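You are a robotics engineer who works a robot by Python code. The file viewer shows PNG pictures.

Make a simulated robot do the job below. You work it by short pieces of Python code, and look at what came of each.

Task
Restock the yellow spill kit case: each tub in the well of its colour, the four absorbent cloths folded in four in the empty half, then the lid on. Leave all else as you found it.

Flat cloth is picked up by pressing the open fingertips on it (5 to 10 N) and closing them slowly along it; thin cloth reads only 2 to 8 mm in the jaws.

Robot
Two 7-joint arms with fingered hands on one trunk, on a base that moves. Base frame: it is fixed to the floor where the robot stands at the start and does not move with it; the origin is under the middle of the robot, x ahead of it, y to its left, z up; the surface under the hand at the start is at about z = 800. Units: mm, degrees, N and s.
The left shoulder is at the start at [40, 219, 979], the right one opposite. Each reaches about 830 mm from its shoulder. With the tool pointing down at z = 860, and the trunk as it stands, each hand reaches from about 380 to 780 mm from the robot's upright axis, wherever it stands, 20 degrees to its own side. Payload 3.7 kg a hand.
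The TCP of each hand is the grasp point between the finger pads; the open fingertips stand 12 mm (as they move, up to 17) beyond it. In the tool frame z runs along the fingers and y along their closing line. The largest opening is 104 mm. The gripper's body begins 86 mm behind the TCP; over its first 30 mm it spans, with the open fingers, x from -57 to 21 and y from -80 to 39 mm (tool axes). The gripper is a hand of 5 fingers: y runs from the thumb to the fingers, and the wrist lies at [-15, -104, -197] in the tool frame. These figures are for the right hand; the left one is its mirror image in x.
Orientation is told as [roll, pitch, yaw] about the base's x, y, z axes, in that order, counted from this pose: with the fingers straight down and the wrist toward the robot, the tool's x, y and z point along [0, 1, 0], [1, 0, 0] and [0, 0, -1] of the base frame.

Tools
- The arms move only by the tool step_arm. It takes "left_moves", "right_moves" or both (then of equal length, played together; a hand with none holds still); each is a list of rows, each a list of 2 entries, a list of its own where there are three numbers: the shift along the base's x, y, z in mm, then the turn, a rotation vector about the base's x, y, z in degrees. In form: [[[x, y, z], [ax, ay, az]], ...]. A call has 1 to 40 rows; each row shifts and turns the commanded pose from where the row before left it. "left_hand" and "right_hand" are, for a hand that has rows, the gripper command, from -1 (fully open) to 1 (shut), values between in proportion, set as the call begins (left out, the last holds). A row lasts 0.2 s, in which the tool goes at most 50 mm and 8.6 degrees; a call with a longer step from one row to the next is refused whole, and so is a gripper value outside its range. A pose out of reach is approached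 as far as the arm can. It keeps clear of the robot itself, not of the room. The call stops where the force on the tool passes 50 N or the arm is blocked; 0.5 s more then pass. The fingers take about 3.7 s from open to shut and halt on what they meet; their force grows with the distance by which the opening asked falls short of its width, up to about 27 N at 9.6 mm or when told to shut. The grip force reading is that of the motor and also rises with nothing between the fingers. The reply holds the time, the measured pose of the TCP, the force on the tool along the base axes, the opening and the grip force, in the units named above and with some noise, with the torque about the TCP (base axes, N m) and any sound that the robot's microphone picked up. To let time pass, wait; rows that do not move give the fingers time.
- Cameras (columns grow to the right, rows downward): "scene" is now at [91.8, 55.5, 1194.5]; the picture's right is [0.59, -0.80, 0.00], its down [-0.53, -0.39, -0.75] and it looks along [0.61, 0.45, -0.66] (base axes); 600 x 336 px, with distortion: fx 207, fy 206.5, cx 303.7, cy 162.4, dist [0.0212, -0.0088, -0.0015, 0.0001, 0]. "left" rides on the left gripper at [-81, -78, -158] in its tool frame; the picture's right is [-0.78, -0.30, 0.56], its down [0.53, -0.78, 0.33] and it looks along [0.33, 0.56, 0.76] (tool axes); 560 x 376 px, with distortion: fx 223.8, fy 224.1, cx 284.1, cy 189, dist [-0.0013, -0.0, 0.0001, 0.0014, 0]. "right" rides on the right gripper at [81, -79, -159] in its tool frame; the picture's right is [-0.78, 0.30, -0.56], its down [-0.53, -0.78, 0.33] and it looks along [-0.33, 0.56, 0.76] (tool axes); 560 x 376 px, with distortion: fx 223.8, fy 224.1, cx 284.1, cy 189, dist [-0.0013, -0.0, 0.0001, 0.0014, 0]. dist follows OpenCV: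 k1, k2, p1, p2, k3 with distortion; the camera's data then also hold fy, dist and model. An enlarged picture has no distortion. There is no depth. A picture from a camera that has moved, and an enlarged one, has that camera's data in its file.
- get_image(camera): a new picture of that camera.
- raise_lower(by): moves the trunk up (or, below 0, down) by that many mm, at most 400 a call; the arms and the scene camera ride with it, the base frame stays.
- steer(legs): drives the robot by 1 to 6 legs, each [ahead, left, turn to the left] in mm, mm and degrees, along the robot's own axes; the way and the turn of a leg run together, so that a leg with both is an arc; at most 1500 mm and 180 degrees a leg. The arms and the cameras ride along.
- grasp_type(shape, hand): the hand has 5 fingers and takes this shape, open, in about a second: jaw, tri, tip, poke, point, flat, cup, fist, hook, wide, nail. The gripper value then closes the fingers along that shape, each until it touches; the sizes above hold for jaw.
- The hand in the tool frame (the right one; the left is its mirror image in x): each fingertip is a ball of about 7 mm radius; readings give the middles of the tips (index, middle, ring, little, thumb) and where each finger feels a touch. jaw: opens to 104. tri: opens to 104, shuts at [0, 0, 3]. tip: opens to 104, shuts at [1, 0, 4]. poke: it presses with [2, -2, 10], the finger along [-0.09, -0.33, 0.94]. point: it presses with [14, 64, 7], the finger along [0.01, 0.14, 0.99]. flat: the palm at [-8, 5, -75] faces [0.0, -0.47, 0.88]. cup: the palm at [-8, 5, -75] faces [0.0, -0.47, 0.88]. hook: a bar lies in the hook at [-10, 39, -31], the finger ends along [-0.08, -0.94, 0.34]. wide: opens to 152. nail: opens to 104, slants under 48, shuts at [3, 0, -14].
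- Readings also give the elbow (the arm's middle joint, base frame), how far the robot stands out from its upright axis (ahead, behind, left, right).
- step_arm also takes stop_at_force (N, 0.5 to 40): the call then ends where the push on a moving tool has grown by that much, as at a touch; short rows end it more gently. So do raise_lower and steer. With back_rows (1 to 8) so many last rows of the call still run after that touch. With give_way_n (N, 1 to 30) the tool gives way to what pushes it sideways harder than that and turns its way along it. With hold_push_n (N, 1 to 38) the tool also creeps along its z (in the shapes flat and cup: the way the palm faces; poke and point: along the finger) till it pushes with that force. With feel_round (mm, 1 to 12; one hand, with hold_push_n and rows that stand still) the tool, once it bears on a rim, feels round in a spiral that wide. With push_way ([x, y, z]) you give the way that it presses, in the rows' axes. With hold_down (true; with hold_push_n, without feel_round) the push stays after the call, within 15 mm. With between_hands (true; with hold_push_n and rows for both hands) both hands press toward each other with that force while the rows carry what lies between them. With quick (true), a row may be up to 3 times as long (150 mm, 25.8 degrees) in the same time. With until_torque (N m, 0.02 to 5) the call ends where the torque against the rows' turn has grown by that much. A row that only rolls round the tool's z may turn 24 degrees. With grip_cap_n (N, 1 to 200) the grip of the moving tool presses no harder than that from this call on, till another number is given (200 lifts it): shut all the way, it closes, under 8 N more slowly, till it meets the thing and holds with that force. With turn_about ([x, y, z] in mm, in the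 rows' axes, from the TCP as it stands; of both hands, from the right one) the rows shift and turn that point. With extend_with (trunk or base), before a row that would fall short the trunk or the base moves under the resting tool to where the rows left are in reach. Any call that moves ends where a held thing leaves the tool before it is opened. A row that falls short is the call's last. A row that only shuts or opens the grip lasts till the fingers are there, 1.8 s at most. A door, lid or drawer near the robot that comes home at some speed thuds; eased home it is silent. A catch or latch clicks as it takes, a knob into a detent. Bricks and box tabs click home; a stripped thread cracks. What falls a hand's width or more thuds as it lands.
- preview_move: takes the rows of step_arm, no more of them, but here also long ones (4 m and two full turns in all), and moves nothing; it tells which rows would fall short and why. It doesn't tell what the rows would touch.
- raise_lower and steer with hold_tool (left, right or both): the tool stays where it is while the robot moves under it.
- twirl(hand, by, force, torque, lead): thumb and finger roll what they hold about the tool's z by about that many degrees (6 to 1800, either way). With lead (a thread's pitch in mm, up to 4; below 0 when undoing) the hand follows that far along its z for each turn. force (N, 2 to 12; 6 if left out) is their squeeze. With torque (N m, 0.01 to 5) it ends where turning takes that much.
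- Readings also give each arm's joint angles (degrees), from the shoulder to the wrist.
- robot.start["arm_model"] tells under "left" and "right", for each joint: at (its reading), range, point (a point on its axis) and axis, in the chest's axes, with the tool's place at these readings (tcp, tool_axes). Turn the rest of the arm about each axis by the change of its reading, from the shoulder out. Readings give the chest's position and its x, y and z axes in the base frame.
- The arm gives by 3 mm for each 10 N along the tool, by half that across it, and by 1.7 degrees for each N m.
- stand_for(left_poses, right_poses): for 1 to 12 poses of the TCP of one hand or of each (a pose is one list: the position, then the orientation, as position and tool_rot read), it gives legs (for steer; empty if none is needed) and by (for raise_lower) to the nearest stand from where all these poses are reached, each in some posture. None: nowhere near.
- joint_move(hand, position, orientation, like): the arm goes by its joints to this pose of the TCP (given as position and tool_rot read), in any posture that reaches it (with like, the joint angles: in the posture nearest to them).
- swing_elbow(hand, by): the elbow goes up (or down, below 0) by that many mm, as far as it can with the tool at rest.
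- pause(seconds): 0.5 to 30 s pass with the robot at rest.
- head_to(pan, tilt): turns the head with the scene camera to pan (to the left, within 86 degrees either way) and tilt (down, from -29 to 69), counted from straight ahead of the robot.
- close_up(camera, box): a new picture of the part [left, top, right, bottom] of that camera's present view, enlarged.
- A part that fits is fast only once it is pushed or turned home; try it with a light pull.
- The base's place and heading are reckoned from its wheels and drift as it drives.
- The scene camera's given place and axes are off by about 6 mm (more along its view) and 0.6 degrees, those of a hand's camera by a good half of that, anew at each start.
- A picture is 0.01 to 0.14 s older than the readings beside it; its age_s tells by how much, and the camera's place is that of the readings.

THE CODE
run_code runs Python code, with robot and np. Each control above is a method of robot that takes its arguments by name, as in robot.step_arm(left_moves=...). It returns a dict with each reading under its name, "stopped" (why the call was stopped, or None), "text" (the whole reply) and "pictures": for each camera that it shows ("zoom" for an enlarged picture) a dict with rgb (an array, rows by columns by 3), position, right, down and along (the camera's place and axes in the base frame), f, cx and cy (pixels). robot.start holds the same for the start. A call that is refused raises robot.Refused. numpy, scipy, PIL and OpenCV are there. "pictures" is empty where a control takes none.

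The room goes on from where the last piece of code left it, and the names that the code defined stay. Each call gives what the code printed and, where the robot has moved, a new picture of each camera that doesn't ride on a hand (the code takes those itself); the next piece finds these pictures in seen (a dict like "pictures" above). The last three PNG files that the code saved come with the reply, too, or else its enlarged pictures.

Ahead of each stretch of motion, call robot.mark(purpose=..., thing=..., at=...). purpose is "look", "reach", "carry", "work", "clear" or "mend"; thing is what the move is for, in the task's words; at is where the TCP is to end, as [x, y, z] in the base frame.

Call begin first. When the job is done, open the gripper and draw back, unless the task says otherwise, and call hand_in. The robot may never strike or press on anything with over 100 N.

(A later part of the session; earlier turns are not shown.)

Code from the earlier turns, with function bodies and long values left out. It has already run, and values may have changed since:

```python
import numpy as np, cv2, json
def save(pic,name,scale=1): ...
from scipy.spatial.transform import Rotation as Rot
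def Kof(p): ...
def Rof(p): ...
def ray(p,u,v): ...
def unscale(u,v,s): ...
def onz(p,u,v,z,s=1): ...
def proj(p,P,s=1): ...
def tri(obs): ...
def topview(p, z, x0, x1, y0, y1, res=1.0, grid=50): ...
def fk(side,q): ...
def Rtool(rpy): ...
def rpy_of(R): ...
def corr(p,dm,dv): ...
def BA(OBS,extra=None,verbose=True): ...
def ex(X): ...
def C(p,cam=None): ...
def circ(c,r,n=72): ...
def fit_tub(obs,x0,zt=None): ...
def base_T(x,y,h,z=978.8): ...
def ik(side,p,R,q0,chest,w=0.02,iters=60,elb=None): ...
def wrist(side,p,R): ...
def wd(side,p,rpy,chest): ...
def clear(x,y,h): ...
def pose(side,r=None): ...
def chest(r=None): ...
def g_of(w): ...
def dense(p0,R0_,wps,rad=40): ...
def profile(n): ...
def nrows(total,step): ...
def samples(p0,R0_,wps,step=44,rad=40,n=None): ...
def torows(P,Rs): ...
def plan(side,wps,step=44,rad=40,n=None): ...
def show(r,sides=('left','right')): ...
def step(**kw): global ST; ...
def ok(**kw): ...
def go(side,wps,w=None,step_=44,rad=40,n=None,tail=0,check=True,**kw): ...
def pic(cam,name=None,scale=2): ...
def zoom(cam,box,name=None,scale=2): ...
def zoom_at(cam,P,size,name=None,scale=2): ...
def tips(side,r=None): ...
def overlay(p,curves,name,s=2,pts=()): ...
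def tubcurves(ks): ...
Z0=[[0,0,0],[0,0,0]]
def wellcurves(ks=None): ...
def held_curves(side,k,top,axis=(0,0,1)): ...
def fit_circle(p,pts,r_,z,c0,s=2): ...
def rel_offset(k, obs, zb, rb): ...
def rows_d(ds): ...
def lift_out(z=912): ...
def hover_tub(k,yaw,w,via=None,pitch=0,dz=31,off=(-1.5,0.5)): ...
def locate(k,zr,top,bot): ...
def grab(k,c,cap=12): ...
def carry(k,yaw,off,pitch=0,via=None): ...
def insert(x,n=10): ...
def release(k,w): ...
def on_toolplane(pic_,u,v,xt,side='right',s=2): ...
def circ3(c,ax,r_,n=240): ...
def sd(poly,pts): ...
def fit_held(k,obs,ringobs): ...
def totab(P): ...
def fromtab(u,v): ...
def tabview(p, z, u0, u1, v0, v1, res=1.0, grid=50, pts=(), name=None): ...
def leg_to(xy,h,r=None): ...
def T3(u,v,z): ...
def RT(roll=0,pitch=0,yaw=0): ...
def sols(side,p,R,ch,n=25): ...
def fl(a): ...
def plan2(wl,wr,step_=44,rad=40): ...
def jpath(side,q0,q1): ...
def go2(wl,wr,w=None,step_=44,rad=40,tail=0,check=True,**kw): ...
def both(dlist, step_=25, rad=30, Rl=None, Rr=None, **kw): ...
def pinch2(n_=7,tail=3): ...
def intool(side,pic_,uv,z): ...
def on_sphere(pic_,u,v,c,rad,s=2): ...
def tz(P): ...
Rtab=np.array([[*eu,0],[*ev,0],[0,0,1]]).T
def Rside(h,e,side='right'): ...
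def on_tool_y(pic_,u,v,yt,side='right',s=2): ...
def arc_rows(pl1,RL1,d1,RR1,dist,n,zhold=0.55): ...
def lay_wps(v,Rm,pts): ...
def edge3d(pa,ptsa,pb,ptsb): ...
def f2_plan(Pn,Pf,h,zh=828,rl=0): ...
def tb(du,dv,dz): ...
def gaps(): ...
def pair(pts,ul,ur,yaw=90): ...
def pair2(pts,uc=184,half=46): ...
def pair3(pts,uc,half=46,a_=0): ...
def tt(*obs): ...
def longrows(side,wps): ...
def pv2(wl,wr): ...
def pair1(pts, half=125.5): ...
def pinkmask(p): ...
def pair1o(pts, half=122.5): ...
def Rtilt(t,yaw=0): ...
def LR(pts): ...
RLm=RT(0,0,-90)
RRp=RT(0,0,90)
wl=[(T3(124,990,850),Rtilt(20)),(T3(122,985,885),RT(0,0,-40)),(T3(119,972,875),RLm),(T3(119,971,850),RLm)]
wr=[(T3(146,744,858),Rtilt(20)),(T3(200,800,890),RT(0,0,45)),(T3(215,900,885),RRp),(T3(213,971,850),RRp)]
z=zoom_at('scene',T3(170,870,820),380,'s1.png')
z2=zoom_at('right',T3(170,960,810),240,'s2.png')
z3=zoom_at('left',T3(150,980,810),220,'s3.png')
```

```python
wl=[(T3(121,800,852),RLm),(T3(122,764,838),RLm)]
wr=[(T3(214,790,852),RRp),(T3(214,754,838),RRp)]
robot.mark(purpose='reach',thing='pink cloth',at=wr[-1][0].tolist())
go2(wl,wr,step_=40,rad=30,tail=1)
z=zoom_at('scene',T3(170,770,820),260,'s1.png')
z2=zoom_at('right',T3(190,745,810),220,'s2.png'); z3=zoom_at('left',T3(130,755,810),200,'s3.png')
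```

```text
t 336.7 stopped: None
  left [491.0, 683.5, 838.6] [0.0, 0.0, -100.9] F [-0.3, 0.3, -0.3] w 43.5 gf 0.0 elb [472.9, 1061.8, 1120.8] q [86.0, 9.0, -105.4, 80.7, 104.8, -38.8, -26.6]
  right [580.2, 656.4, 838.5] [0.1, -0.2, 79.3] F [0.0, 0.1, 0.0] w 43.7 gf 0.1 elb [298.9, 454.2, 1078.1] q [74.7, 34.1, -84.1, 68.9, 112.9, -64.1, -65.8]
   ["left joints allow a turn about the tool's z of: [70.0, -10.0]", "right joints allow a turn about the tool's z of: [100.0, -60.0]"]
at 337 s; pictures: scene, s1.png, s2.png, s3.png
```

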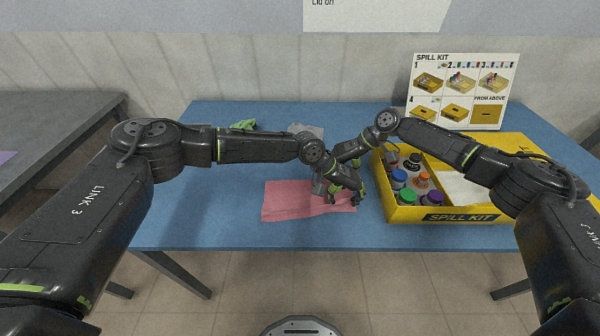

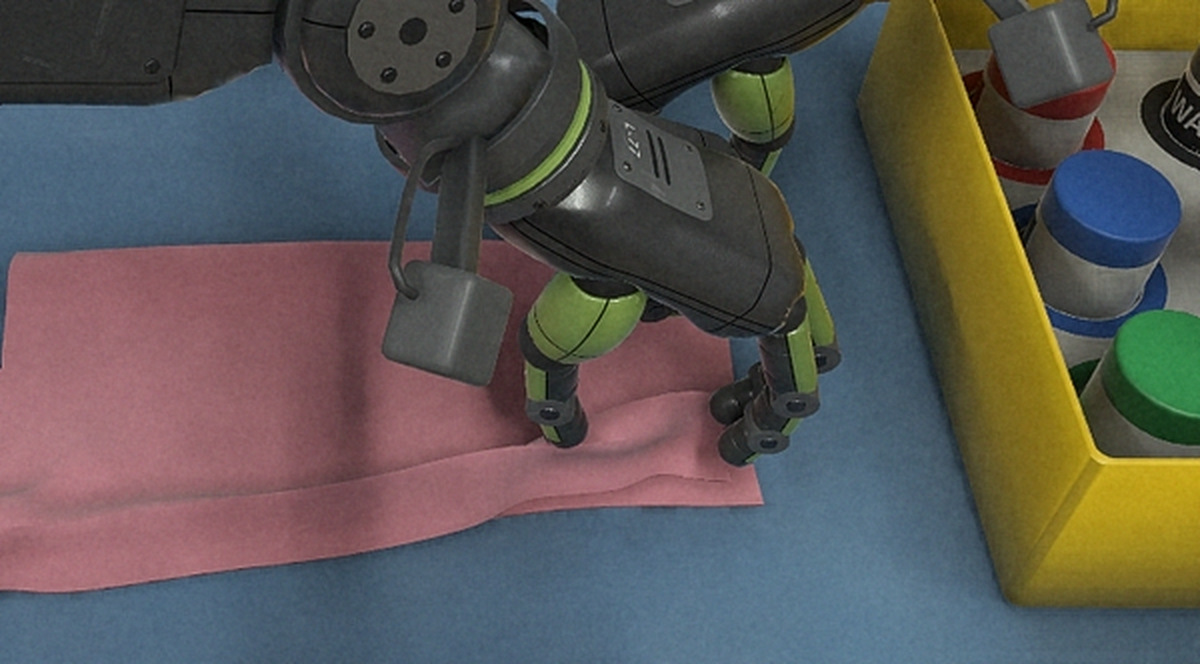

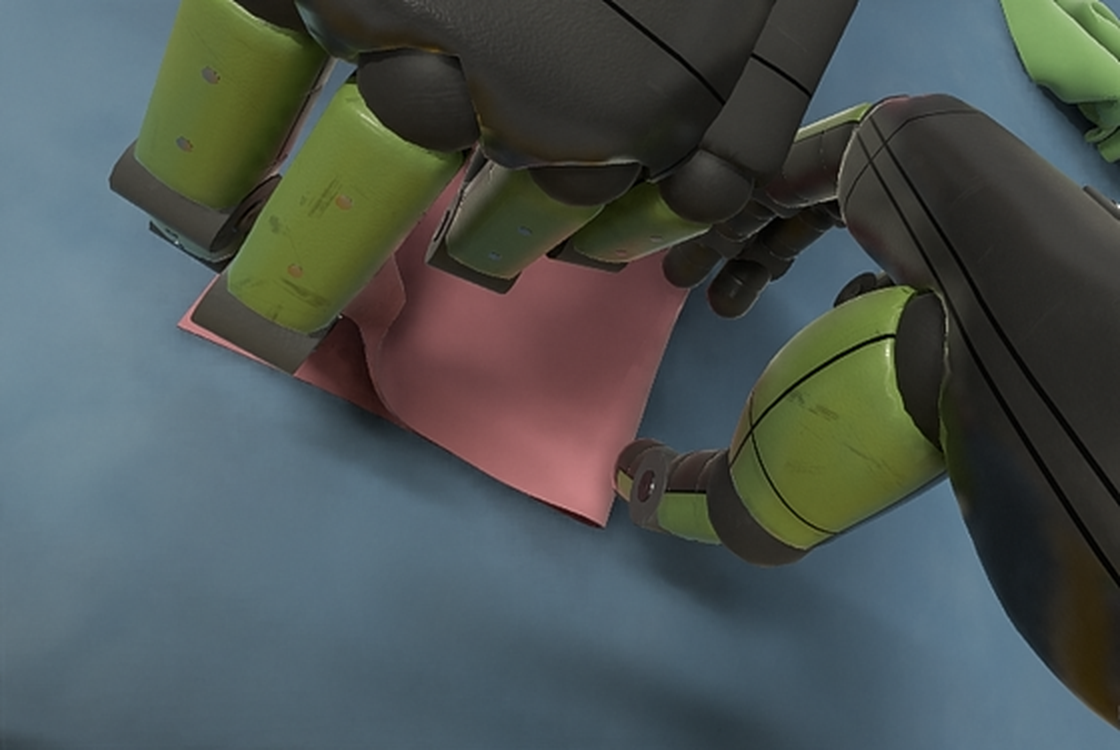

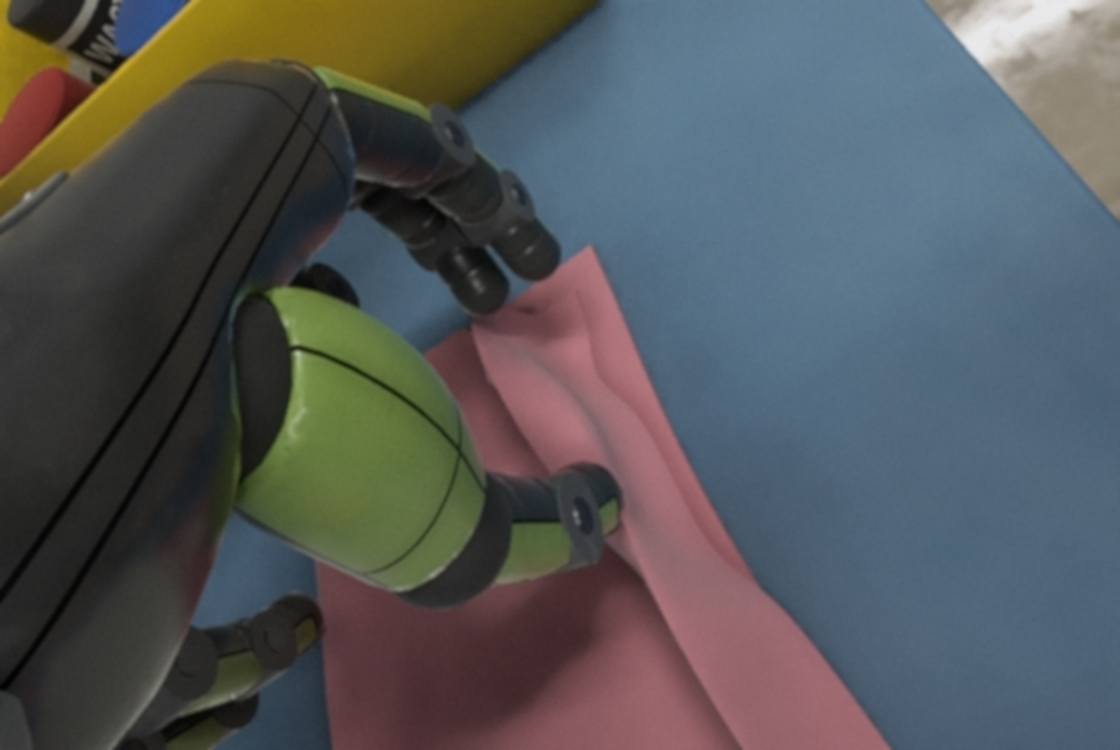

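```python
print('R',intool('right',z2,[(605,526),(690,290),(645,400),(480,470),(178,325)],803).round(1))
print('L',intool('left',z3,[(591,246),(578,291),(598,375),(650,440),(755,582),(520,293)],802).round(1))
tt((z,728,482),(z3,578,291)); tt((z,763,504),(z3,591,246),(z2,178,325))
```

```text
R [[ -7.1 -38.7  35.4]
 [ -6.7  43.9  35.6]
 [ -5.1   0.2  35.5]
 [ 32.7 -39.8  35.4]
 [110.6 -40.1  35.6]]
L [[-10.9  41.8  36.6]
 [ -2.1  31.7  36.6]
 [  1.7   6.9  36.6]
 [ -4.9 -15.   36.6]
 [-14.9 -53.6  36.6]
 [ 15.2  41.6  36.6]]
[127. 722. 784.] [0.6, 0.6] in right tool [ 88. -32.  54.]
[108. 716. 799.] [1.1, 5.5, 4.8] in right tool [107. -37.  40.]
at 337 s; pictures: none, as the robot has not moved
```

```python
def Ru(t,yaw): return Rtab@Rot.from_euler('y',t,degrees=True).as_matrix()@Rtab.T@RT(0,0,yaw)
for uf,t in [(208,0),(204,0),(206,5),(202,6)]:
    a=dict(left_moves=longrows('left',[(T3(122,767,825),RLm),(T3(122,767,812),RLm)]),right_moves=longrows('right',[(T3(uf,755,825),Ru(t,90)),(T3(uf,755,812),Ru(t,90))]))
    print(uf,t,robot.preview_move(**a)['text'][:260])
```

```text
208 0 every row is in reach
left fingertips at the last pose, as now bent (base frame): [[477.0, 661.0, 808.0], [494.0, 658.0, 808.0], [517.0, 690.0, 866.0], [529.0, 690.0, 873.0], [497.0, 717.0, 808.0]]
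right fingertips at the last pose, as now bent (base frame): [
204 0 every row is in reach
left fingertips at the last pose, as now bent (base frame): [[477.0, 661.0, 808.0], [494.0, 658.0, 808.0], [517.0, 690.0, 866.0], [529.0, 690.0, 873.0], [497.0, 717.0, 808.0]]
right fingertips at the last pose, as now bent (base frame): [
206 5 every row is in reach
left fingertips at the last pose, as now bent (base frame): [[477.0, 661.0, 808.0], [494.0, 658.0, 808.0], [517.0, 690.0, 866.0], [529.0, 690.0, 873.0], [497.0, 717.0, 808.0]]
right fingertips at the last pose, as now bent (base frame): [
202 6 every row is in reach
left fingertips at the last pose, as now bent (base frame): [[477.0, 661.0, 808.0], [494.0, 658.0, 808.0], [517.0, 690.0, 866.0], [529.0, 690.0, 873.0], [497.0, 717.0, 808.0]]
right fingertips at the last pose, as now bent (base frame): [
at 337 s; pictures: scene
```

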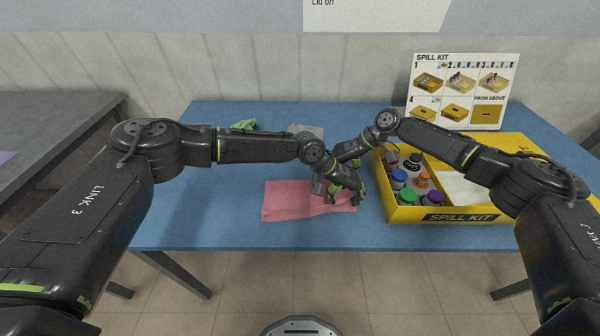

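```python
robot.mark(purpose='work',thing='pink cloth',at=T3(208,755,810).tolist())
go2([(T3(122,767,824),RLm)],[(T3(208,755,824),Ru(4,90))],step_=12)
rw=rows_d([[0,0,-6],[0,0,-4]])+[Z0]*4
step(left_moves=rw,right_moves=rw,hold_push_n=8)
step(left_moves=[Z0]*4,right_moves=[Z0]*4,left_hand=1,right_hand=1,hold_push_n=8)
gaps()
z=zoom_at('scene',T3(170,800,820),300,'s1.png')
z2=zoom_at('right',T3(190,745,810),200,'s2.png'); z3=zoom_at('left',T3(130,755,810),200,'s3.png')
```

```text
t 337.6 stopped: None
  left [491.1, 687.5, 823.6] [0.0, 0.0, -101.0] F [-0.2, 0.0, 0.0] w 43.5 gf 0.1 elb [471.9, 1064.0, 1111.0] q [84.3, 9.4, -105.8, 80.4, 103.8, -37.9, -27.5]
  right [573.3, 659.9, 823.4] [3.9, 0.0, 79.1] F [-0.2, 0.7, 0.1] w 43.7 gf 0.1 elb [304.1, 462.9, 1070.0] q [73.3, 32.2, -84.2, 65.7, 113.9, -66.2, -65.8]
   ["left joints allow a turn about the tool's z of: [70.0, -10.0]", "right joints allow a turn about the tool's z of: [100.0, -50.0]"]
t 339.4 stopped: None
  left [491.5, 687.3, 812.6] [0.1, 0.3, -100.8] F [-0.5, 1.5, 8.8] w 44.8 gf 0.0 elb [471.1, 1059.9, 1103.0] q [82.7, 8.6, -105.8, 78.6, 103.2, -37.9, -28.2]
  right [573.7, 661.0, 810.6] [3.6, 0.2, 79.0] F [-0.6, -1.0, 9.5] w 43.2 gf 0.1 elb [305.1, 467.0, 1062.9] q [71.9, 31.2, -84.0, 64.0, 113.2, -65.6, -67.2]
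   ["left joints allow a turn about the tool's z of: [70.0, -10.0]", "right joints allow a turn about the tool's z of: [100.0, -40.0]"]
t 343.0 stopped: None
  left [491.7, 687.0, 810.8] [0.2, -0.2, -100.8] F [0.4, 0.2, 7.9] w 0.0 gf 27.1 elb [470.1, 1062.0, 1100.0] q [82.2, 8.9, -105.6, 78.7, 103.0, -37.5, -28.6]
  right [573.7, 660.9, 812.4] [3.6, 0.0, 79.0] F [-1.8, -0.7, 9.1] w 0.0 gf 26.6 elb [305.1, 467.0, 1062.9] q [71.9, 31.3, -83.8, 64.0, 113.4, -65.8, -67.2]
   ["left joints allow a turn about the tool's z of: [60.0, -10.0]", "right joints allow a turn about the tool's z of: [100.0, -40.0]"]
{'left': (np.float64(2.2), 27.1, [[-7.0, -0.8, 2.7], [9.0, -4.2, 1.4], [-0.3, -4.7, 1.4]]), 'right': (np.float64(13.9), 26.6, [[10.2, 0.9, 3.5], [-7.9, 3.1, 4.3], [-0.3, -11.9, 3.4]])}
at 343 s; pictures: scene, s1.png, s2.png, s3.png
```

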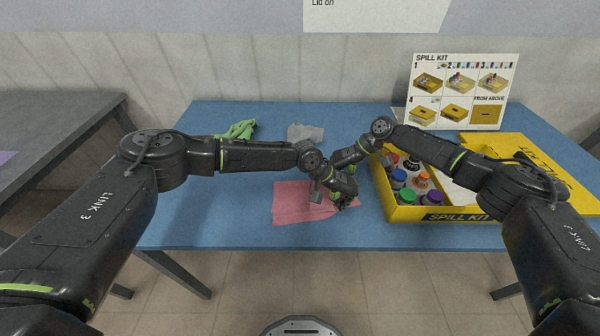

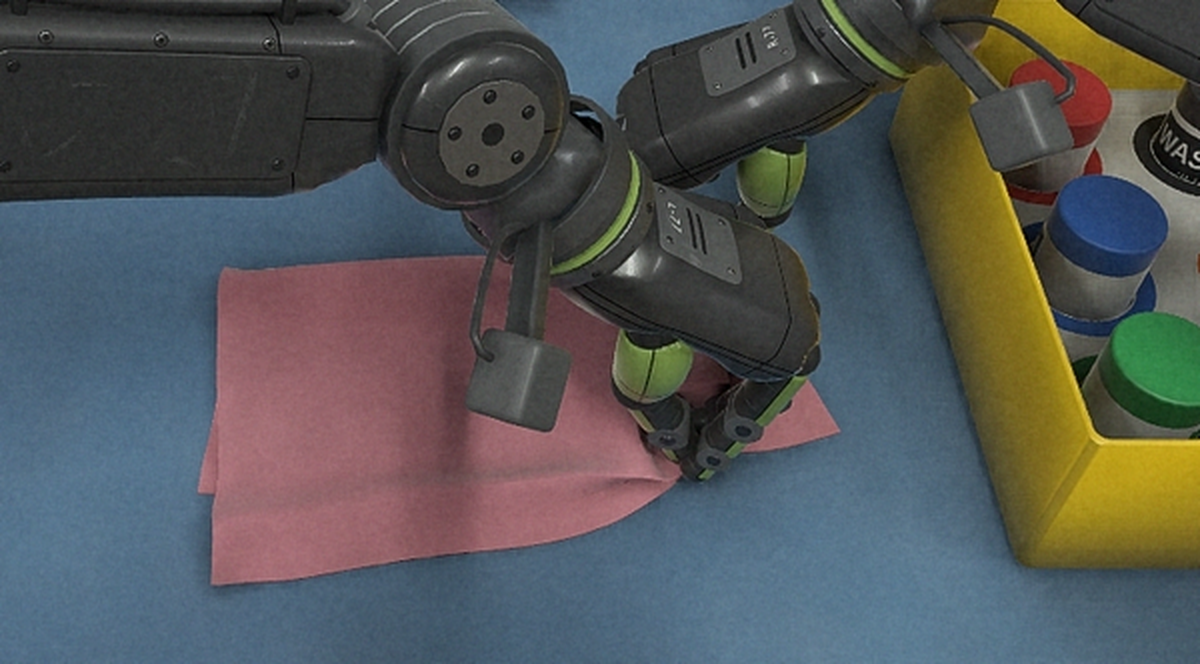

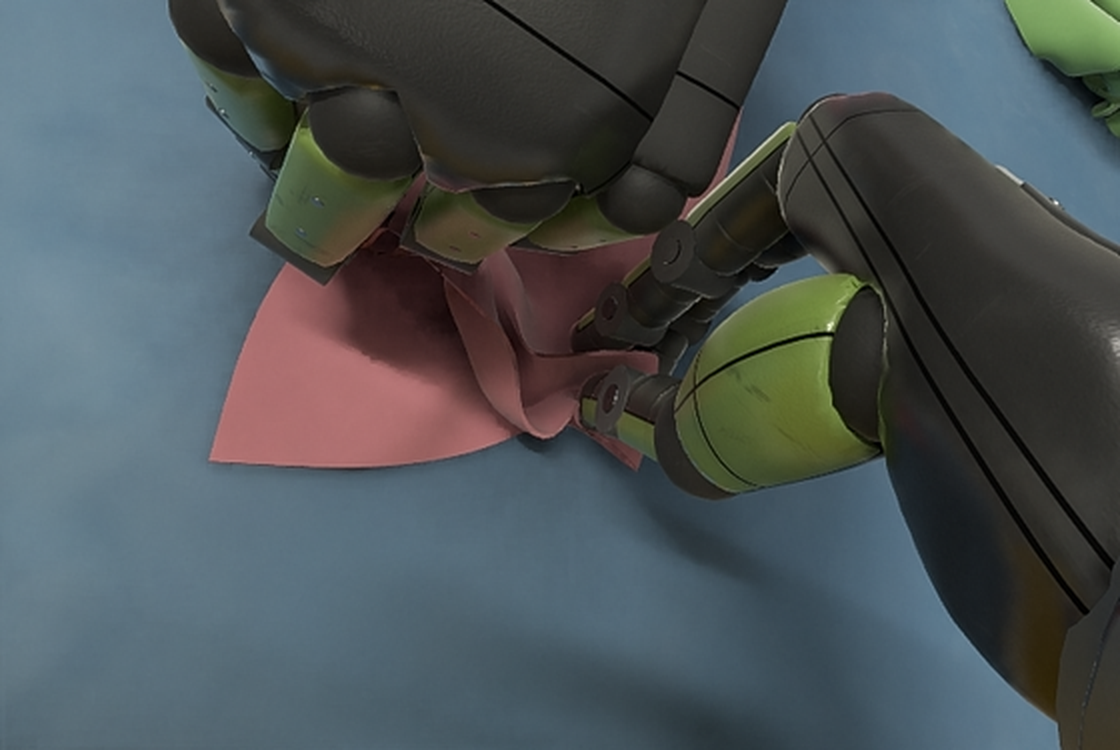

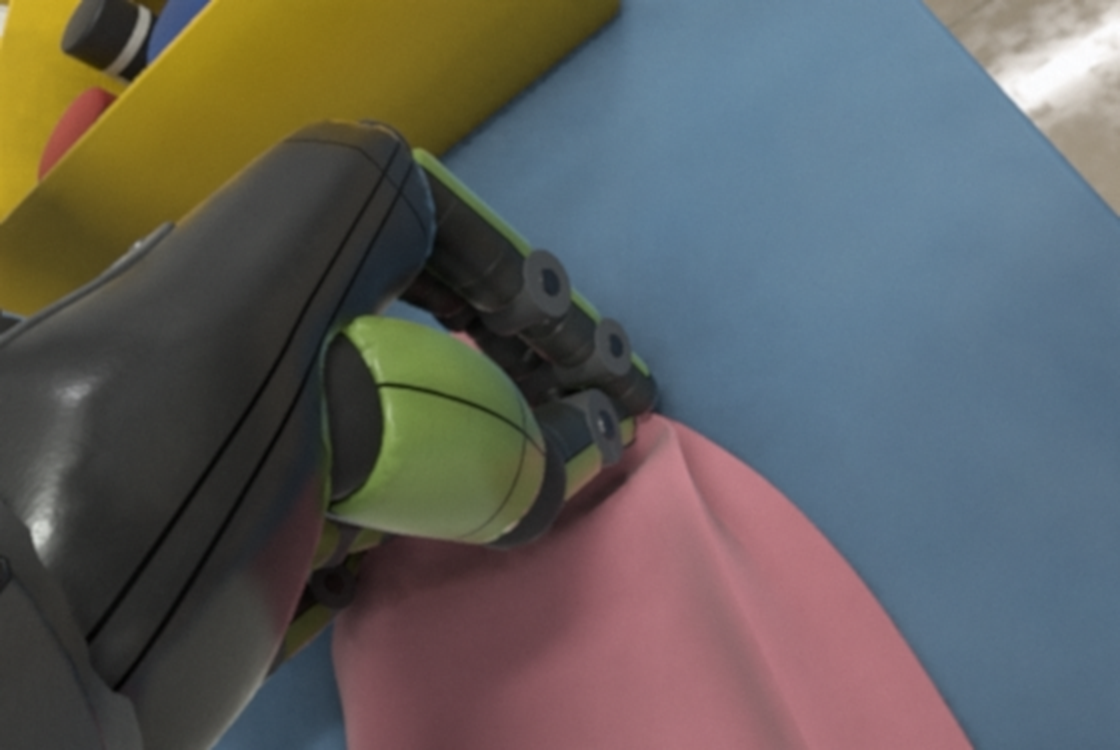

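```python
robot.mark(purpose='mend',thing='pink cloth',at=T3(208,755,900).tolist())
step(left_moves=rows_d([[0,0,1.5]])+[Z0]*5,right_moves=rows_d([[0,0,1.5]])+[Z0]*5,left_hand=g_of(44),right_hand=g_of(44))
go2([(T3(122,767,850),RLm),(T3(105,900,905),RT(0,0,-65))],[(T3(208,755,850),Ru(2,90)),(T3(200,740,905),RT(0,0,60))],step_=35,rad=30,tail=1)
z=zoom_at('scene',T3(170,840,820),340,'s1.png')
z2=zoom_at('right',T3(150,760,810),240,'s2.png'); z3=zoom_at('left',T3(130,860,810),330,'s3.png')
```

```text
t 344.8 stopped: None
  left [491.6, 686.0, 810.9] [0.0, -0.2, -100.8] F [-1.1, -1.7, 7.6] w 34.8 gf 0.1 elb [471.0, 1062.1, 1100.9] q [82.4, 8.9, -105.6, 78.9, 102.9, -37.4, -28.2]
  right [573.1, 660.1, 809.3] [3.8, 0.0, 79.1] F [0.1, -0.1, 0.7] w 25.7 gf 4.2 elb [304.0, 466.0, 1062.0] q [71.7, 31.5, -83.8, 64.3, 113.3, -65.6, -67.1]
   ["left joints allow a turn about the tool's z of: [70.0, -10.0]", "right joints allow a turn about the tool's z of: [100.0, -40.0]"]
t 347.2 stopped: None
  left [499.3, 823.3, 902.7] [-0.1, 0.0, -75.5] F [-0.2, 0.2, -0.2] w 44.3 gf 0.0 elb [452.0, 1205.1, 1196.1] q [102.0, 35.0, -113.5, 113.2, 80.7, -35.1, 19.3]
  right [563.3, 646.3, 905.1] [0.1, 0.1, 49.0] F [-0.1, 0.3, 0.4] w 42.7 gf 0.1 elb [253.9, 406.1, 1119.9] q [83.1, 46.8, -88.0, 93.5, 95.6, -51.6, -17.6]
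   ["left joints allow a turn about the tool's z of: [0.0, -150.0]", "right joints allow a turn about the tool's z of: [190.0, -140.0]"]
at 347 s; pictures: scene, s1.png, s2.png, s3.png
```

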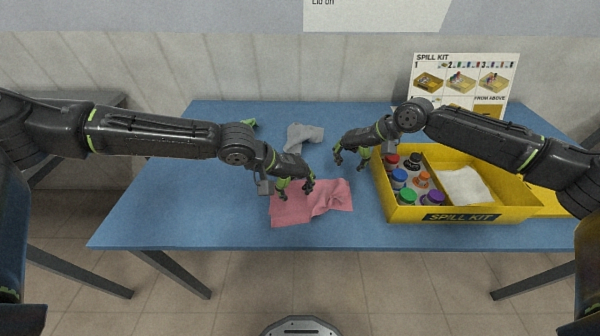

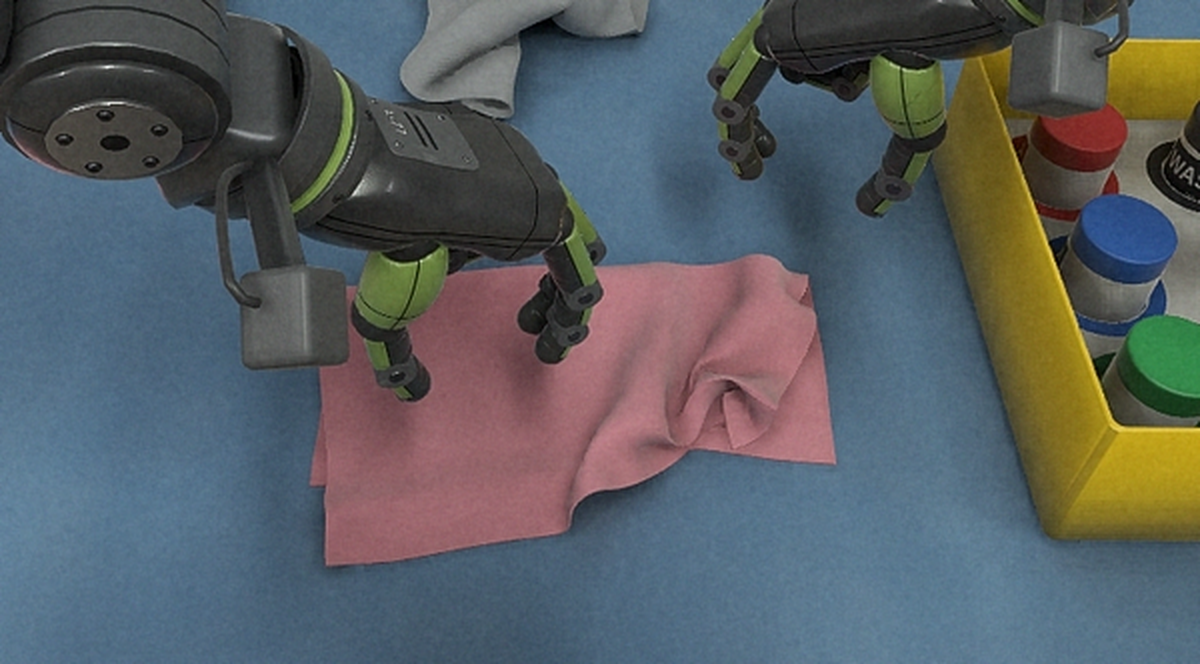

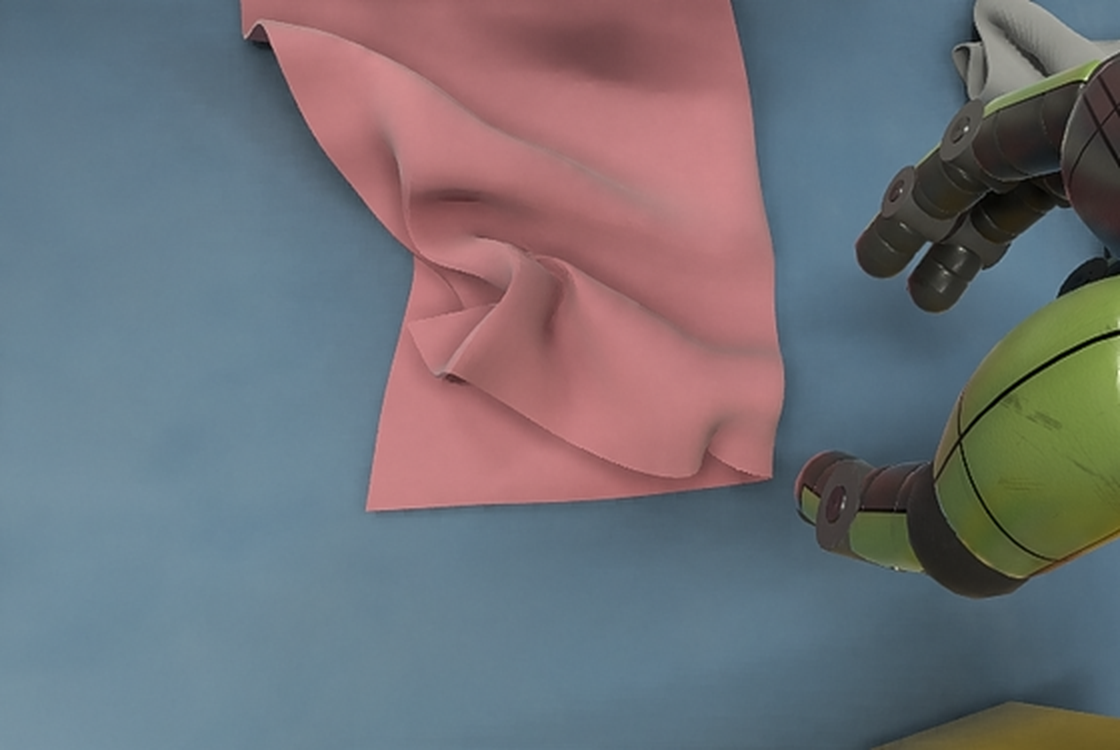

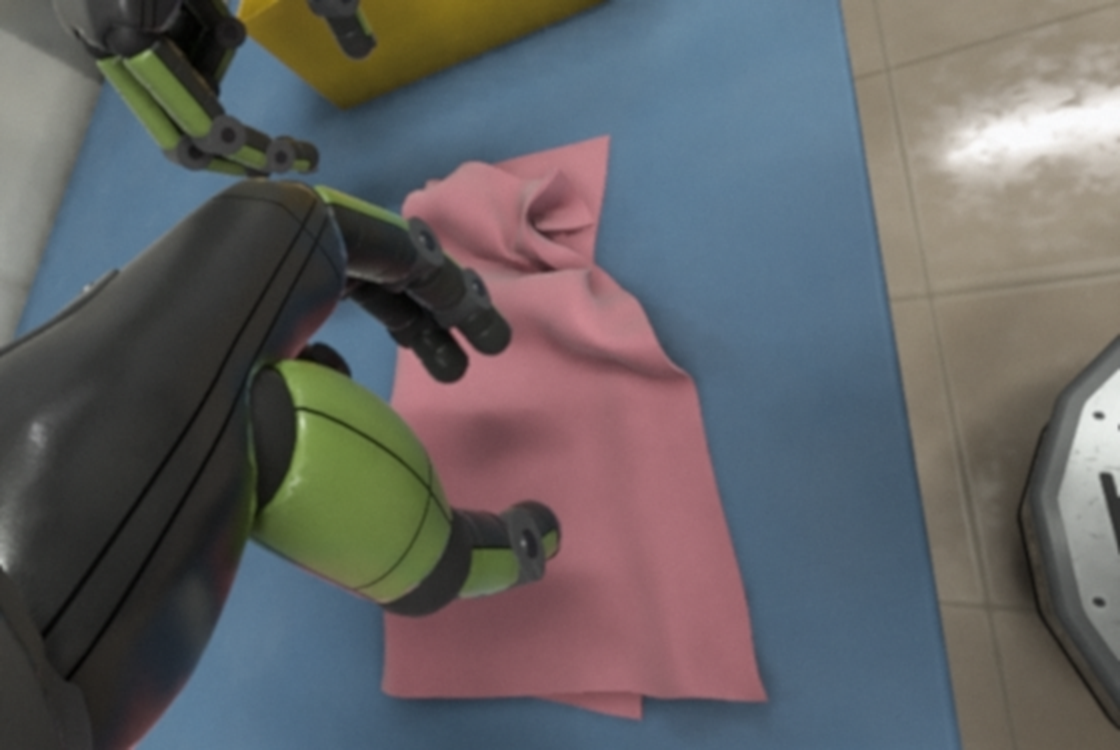

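```python
zz=zoom_at('scene',T3(145,770,810),110,'s1.png')
z2=zoom_at('right',T3(145,770,810),110,'s2.png'); z3b=zoom_at('left',T3(145,770,810),110,'s3.png')
for nm,(p,u,v) in dict(TLs=(z,326,565),TLh=(z3,767,701),BLh=(z3,641,718),BLs=(z,311,485),BR=(z,836,463),e1=(z,440,557),e2=(z,565,531),BLedge=(z3,642,697)).items(): print(nm,tz(onz(C(p),u,v,800,2)).round(0))
```

```text
TLs [ 55. 970. 800.]
TLh [ 58. 974. 800.]
BLh [101. 986. 800.]
BLs [ 95. 981. 800.]
BR [107. 728. 800.]
e1 [ 58. 918. 800.]
e2 [ 71. 860. 800.]
BLedge [101. 979. 800.]
at 347 s; pictures: s1.png, s2.png, s3.png
```

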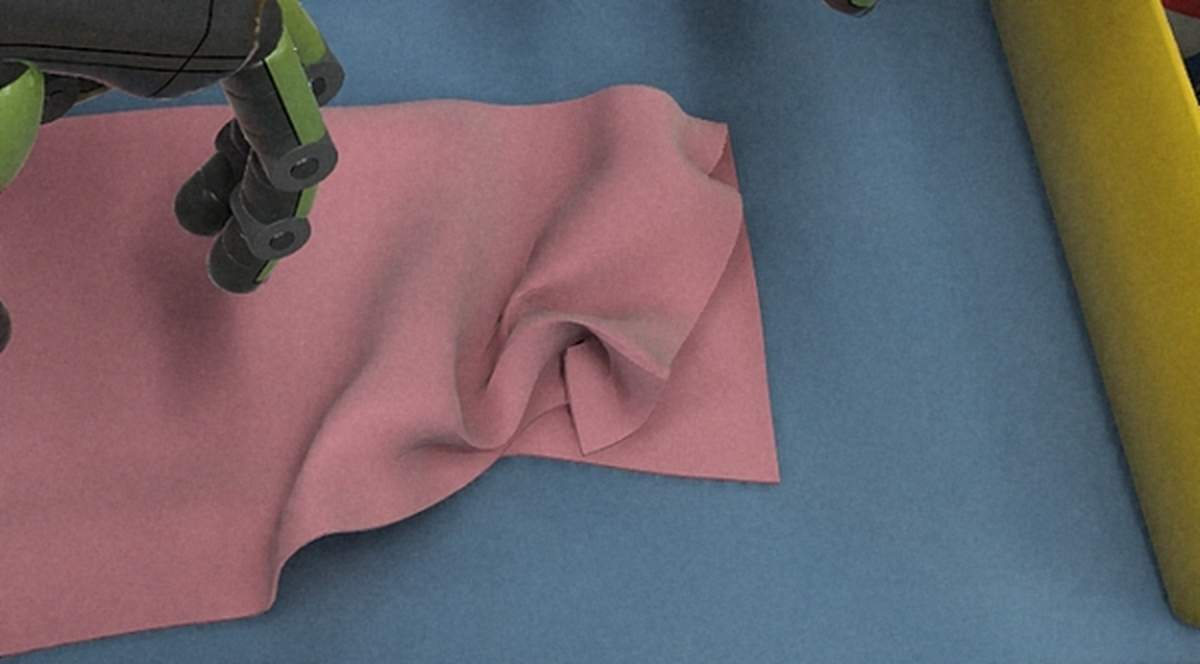

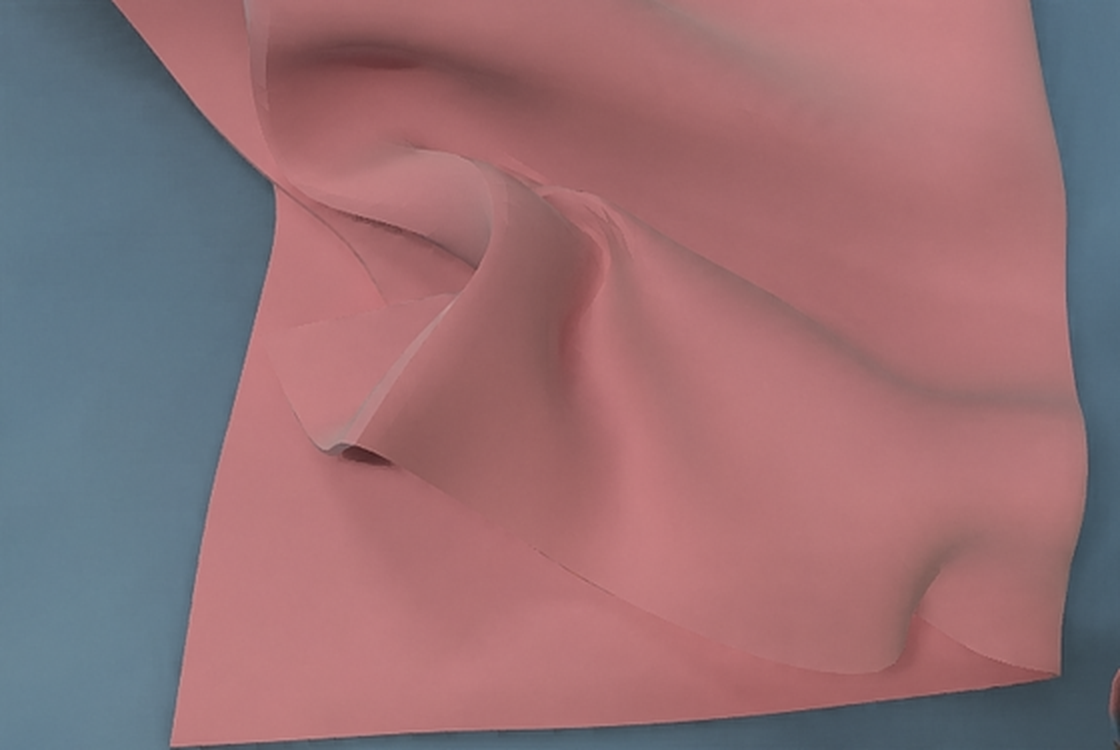

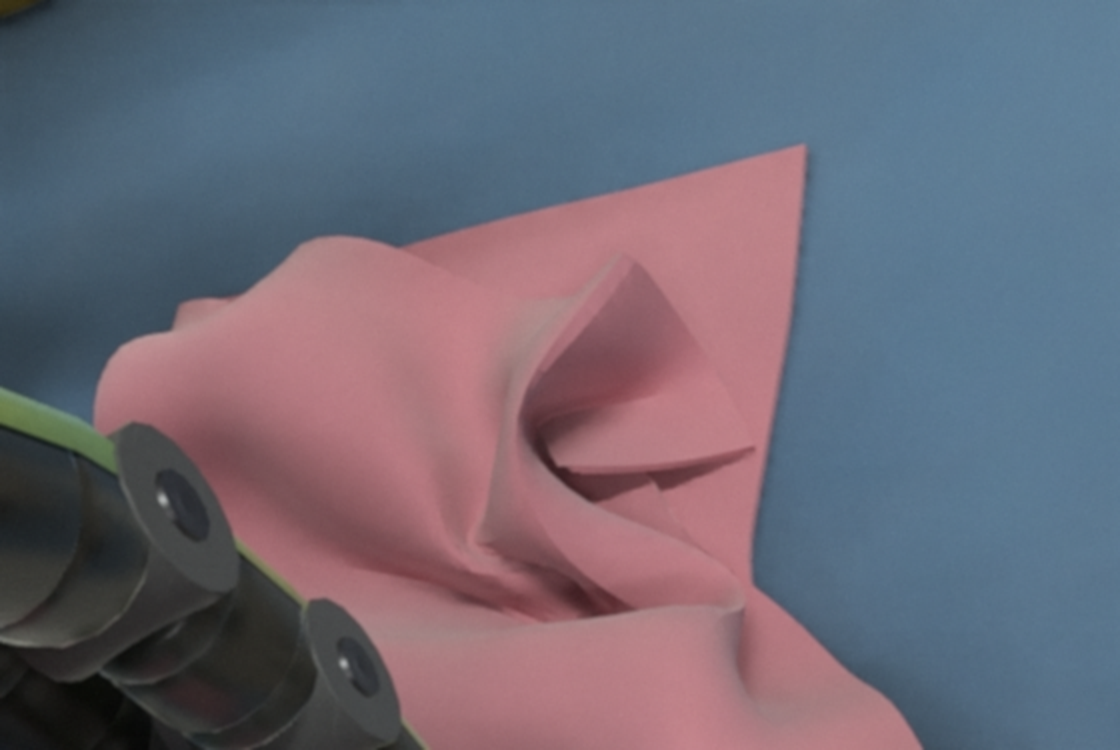

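```python
tt((zz,584,455),(z2,258,338),(z3b,756,448))
tt((zz,667,374),(z2,340,445),(z3b,627,256))
tt((zz,570,318),(z2,490,190),(z3b,518,425))
tt((zz,475,443),(z2,272,150),(z3b,740,603))
tt((zz,779,483),(z2,171,746),(z3b,805,144))
```

```text
[115. 779. 798.] [2.4, 4.8, 5.8] in right tool [ 93.  -9. 107.]
[122. 760. 824.] [2.2, 5.2, 5.7] in right tool [ 77. -22.  81.]
[135. 787. 833.] [4.9, 3.0, 5.2] in right tool [80.  8. 72.]
[116. 805. 802.] [0.9, 5.7, 5.2] in right tool [105.  14. 103.]
[108. 729. 796.] [2.2, 4.7, 5.6] in right tool [ 73. -56. 109.]
at 347 s; pictures: none, as the robot has not moved
```

```python
Rm=RT(0,0,-22)
robot.mark(purpose='mend',thing='pink cloth',at=T3(126,769,817).tolist())
a=plan2([(T3(92,975,880),RT(0,0,-25)),(T3(90,975,865),RT(0,0,-15))],[(T3(135,762,880),RT(0,0,-12)),(T3(126,768,848),Rm)],40,30)
for k in a: a[k]+= [Z0]
assert ok(**a)
step(**a,left_hand=g_of(36),right_hand=g_of(38))
zz=zoom_at('scene',T3(130,770,820),150,'s1.png')
z2=zoom_at('right',T3(130,770,815),130,'s2.png'); z3=zoom_at('left',T3(90,960,800),150,'s3.png')
```

```text
t 351.2 stopped: None
  left [499.3, 896.4, 863.5] [-0.3, 0.1, -26.2] F [-0.4, 0.0, -0.2] w 35.9 gf 0.1 elb [442.9, 1236.0, 1149.0] q [92.0, 41.1, -111.4, 128.9, 39.3, -67.3, 87.9]
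  right [495.6, 685.9, 848.4] [-0.3, 0.1, -32.5] F [-0.2, -0.2, 0.2] w 40.0 gf 0.1 elb [298.9, 455.9, 1075.1] q [74.9, 33.8, -93.4, 118.2, 37.9, -96.5, 105.7]
   ["left joints allow a turn about the tool's z of: [40.0, -100.0]", "right joints allow a turn about the tool's z of: [80.0, -250.0]"]
at 351 s; pictures: scene, s1.png, s2.png, s3.png
```

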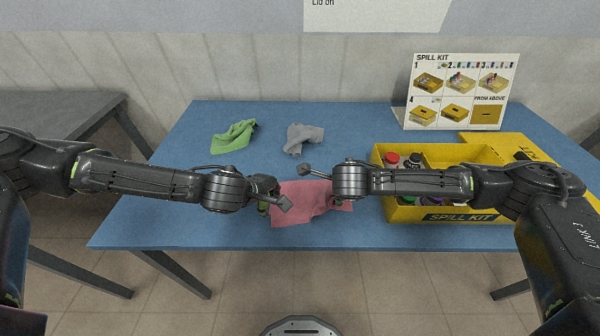

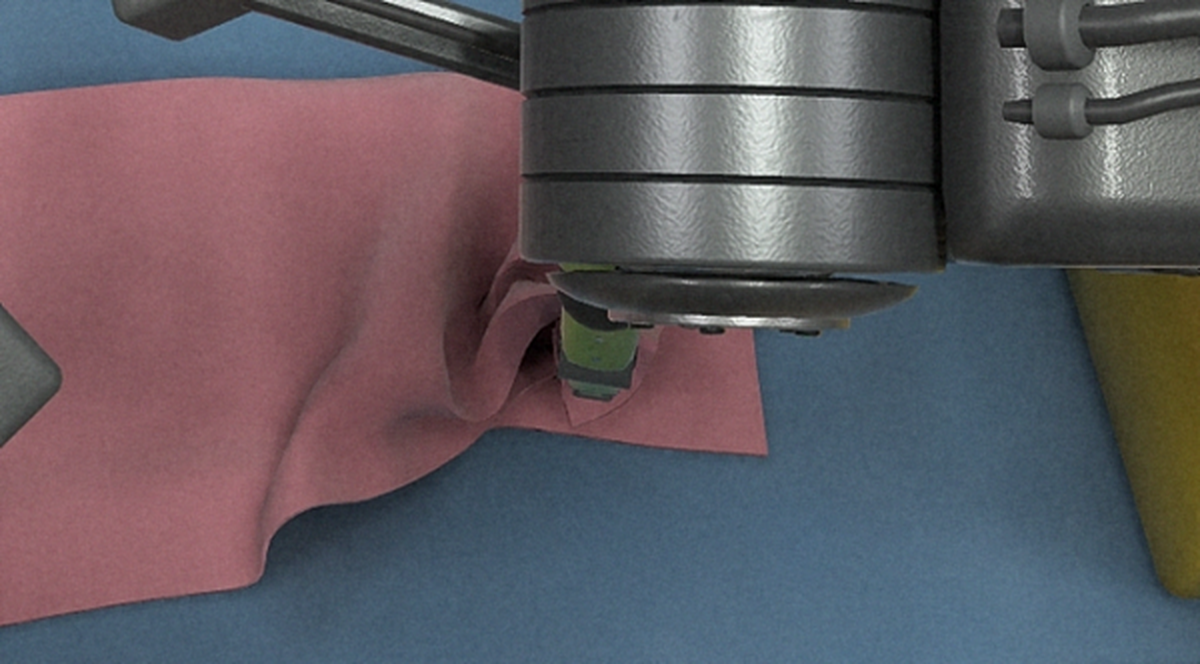

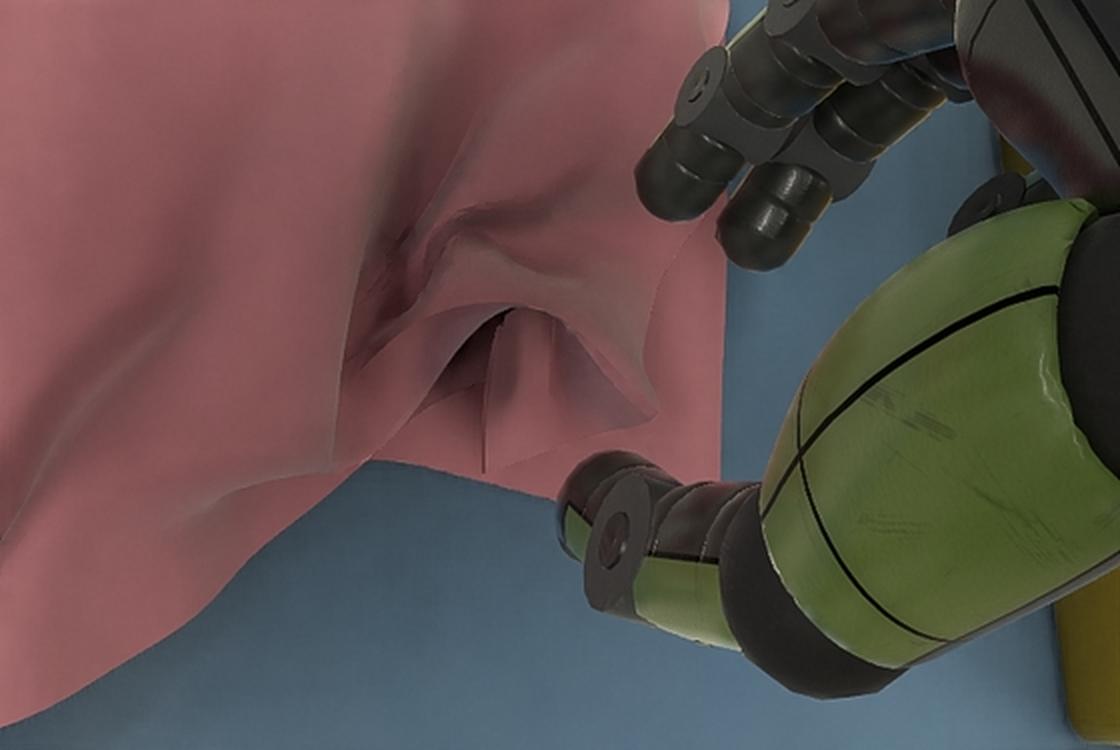

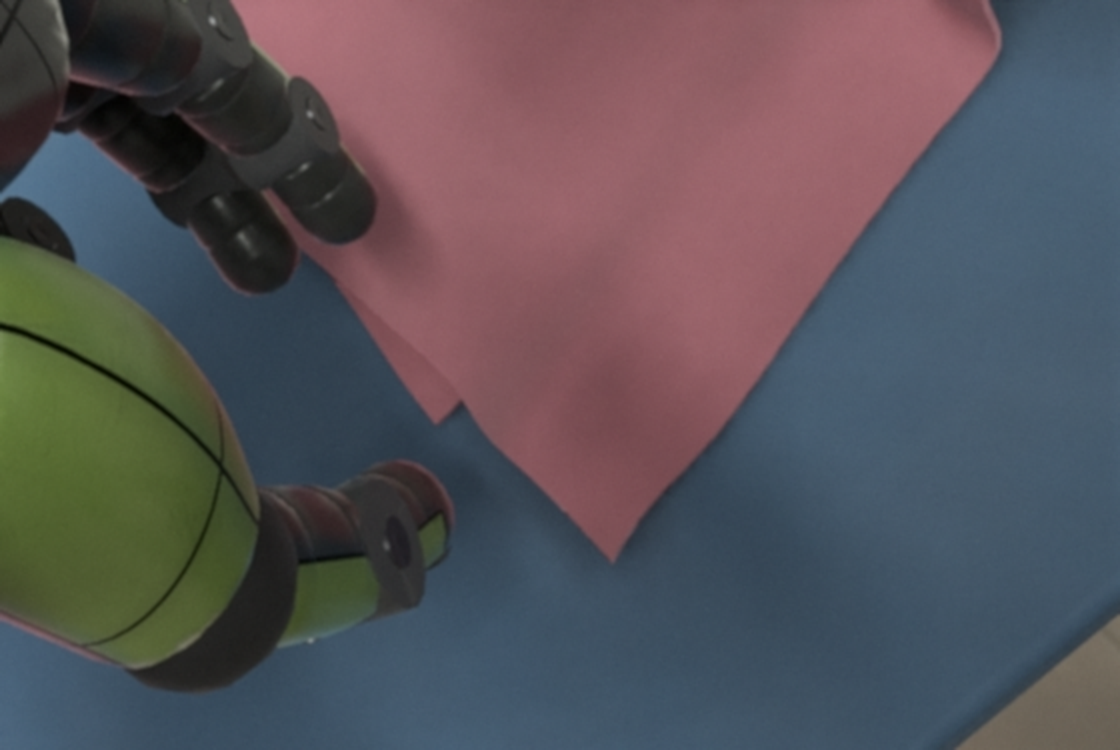

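```python
print(intool('right',z2,[(657,415),(590,355)],825).round(1),intool('right',z2,[(515,305)],830).round(1),intool('right',z2,[(485,472),(660,280)],803).round(1))
for nm,(u,v) in dict(TL=(614,561),BL=(436,424),x=(463,402),e=(720,435),e2=(840,260)).items(): print(nm,tz(onz(C(z3),u,v,800,2)).round(0))
```

```text
[[-9.9  0.5 23.5]
 [ 5.4  3.7 23.4]] [[22.4  2.2 18.3]] [[  6.4 -14.4  45.4]
 [-11.9  34.7  45.4]]
TL [ 58. 975. 800.]
BL [101. 986. 800.]
x [100. 979. 800.]
e [ 62. 945. 800.]
e2 [ 69. 909. 800.]
at 351 s; pictures: none, as the robot has not moved
```

```python
p,R=pose('right'); P=p+R@np.array([5,3,0]); P[2]=817
go('right',[(np.array([P[0],P[1],835]),None),(P,None)],step_=14,rad=8)
step(right_moves=[Z0]*3,right_hand=1); gaps()
z2=zoom_at('right',T3(130,770,815),130,'s2.png')
```

```text
t 352.4 stopped: None
  right [500.8, 688.4, 816.2] [-0.3, 0.1, -32.5] F [0.1, 0.0, 0.4] w 40.0 gf 0.0 elb [301.0, 462.0, 1061.9] q [72.5, 32.5, -96.3, 114.5, 34.5, -93.0, 106.9]
   ["right joints allow a turn about the tool's z of: [80.0, -80.0]"]
t 355.5 stopped: None
  right [500.7, 688.6, 816.3] [-0.3, 0.1, -32.5] F [-0.2, -0.2, 0.2] w 0.0 gf 27.3 elb [301.0, 462.0, 1061.9] q [72.5, 32.4, -96.3, 114.5, 34.5, -93.1, 106.9]
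   ["right joints allow a turn about the tool's z of: [80.0, -80.0]"]
{'left': (np.float64(50.6), 0.0, [[-9.0, 25.2, 3.6], [9.0, 24.9, 3.8], [-0.3, -25.6, 3.1]]), 'right': (np.float64(10.5), 27.3, [[9.3, 2.2, 4.1], [-8.5, -0.9, 2.9], [2.4, -9.8, 1.8]])}
at 355 s; pictures: scene, s2.png
```

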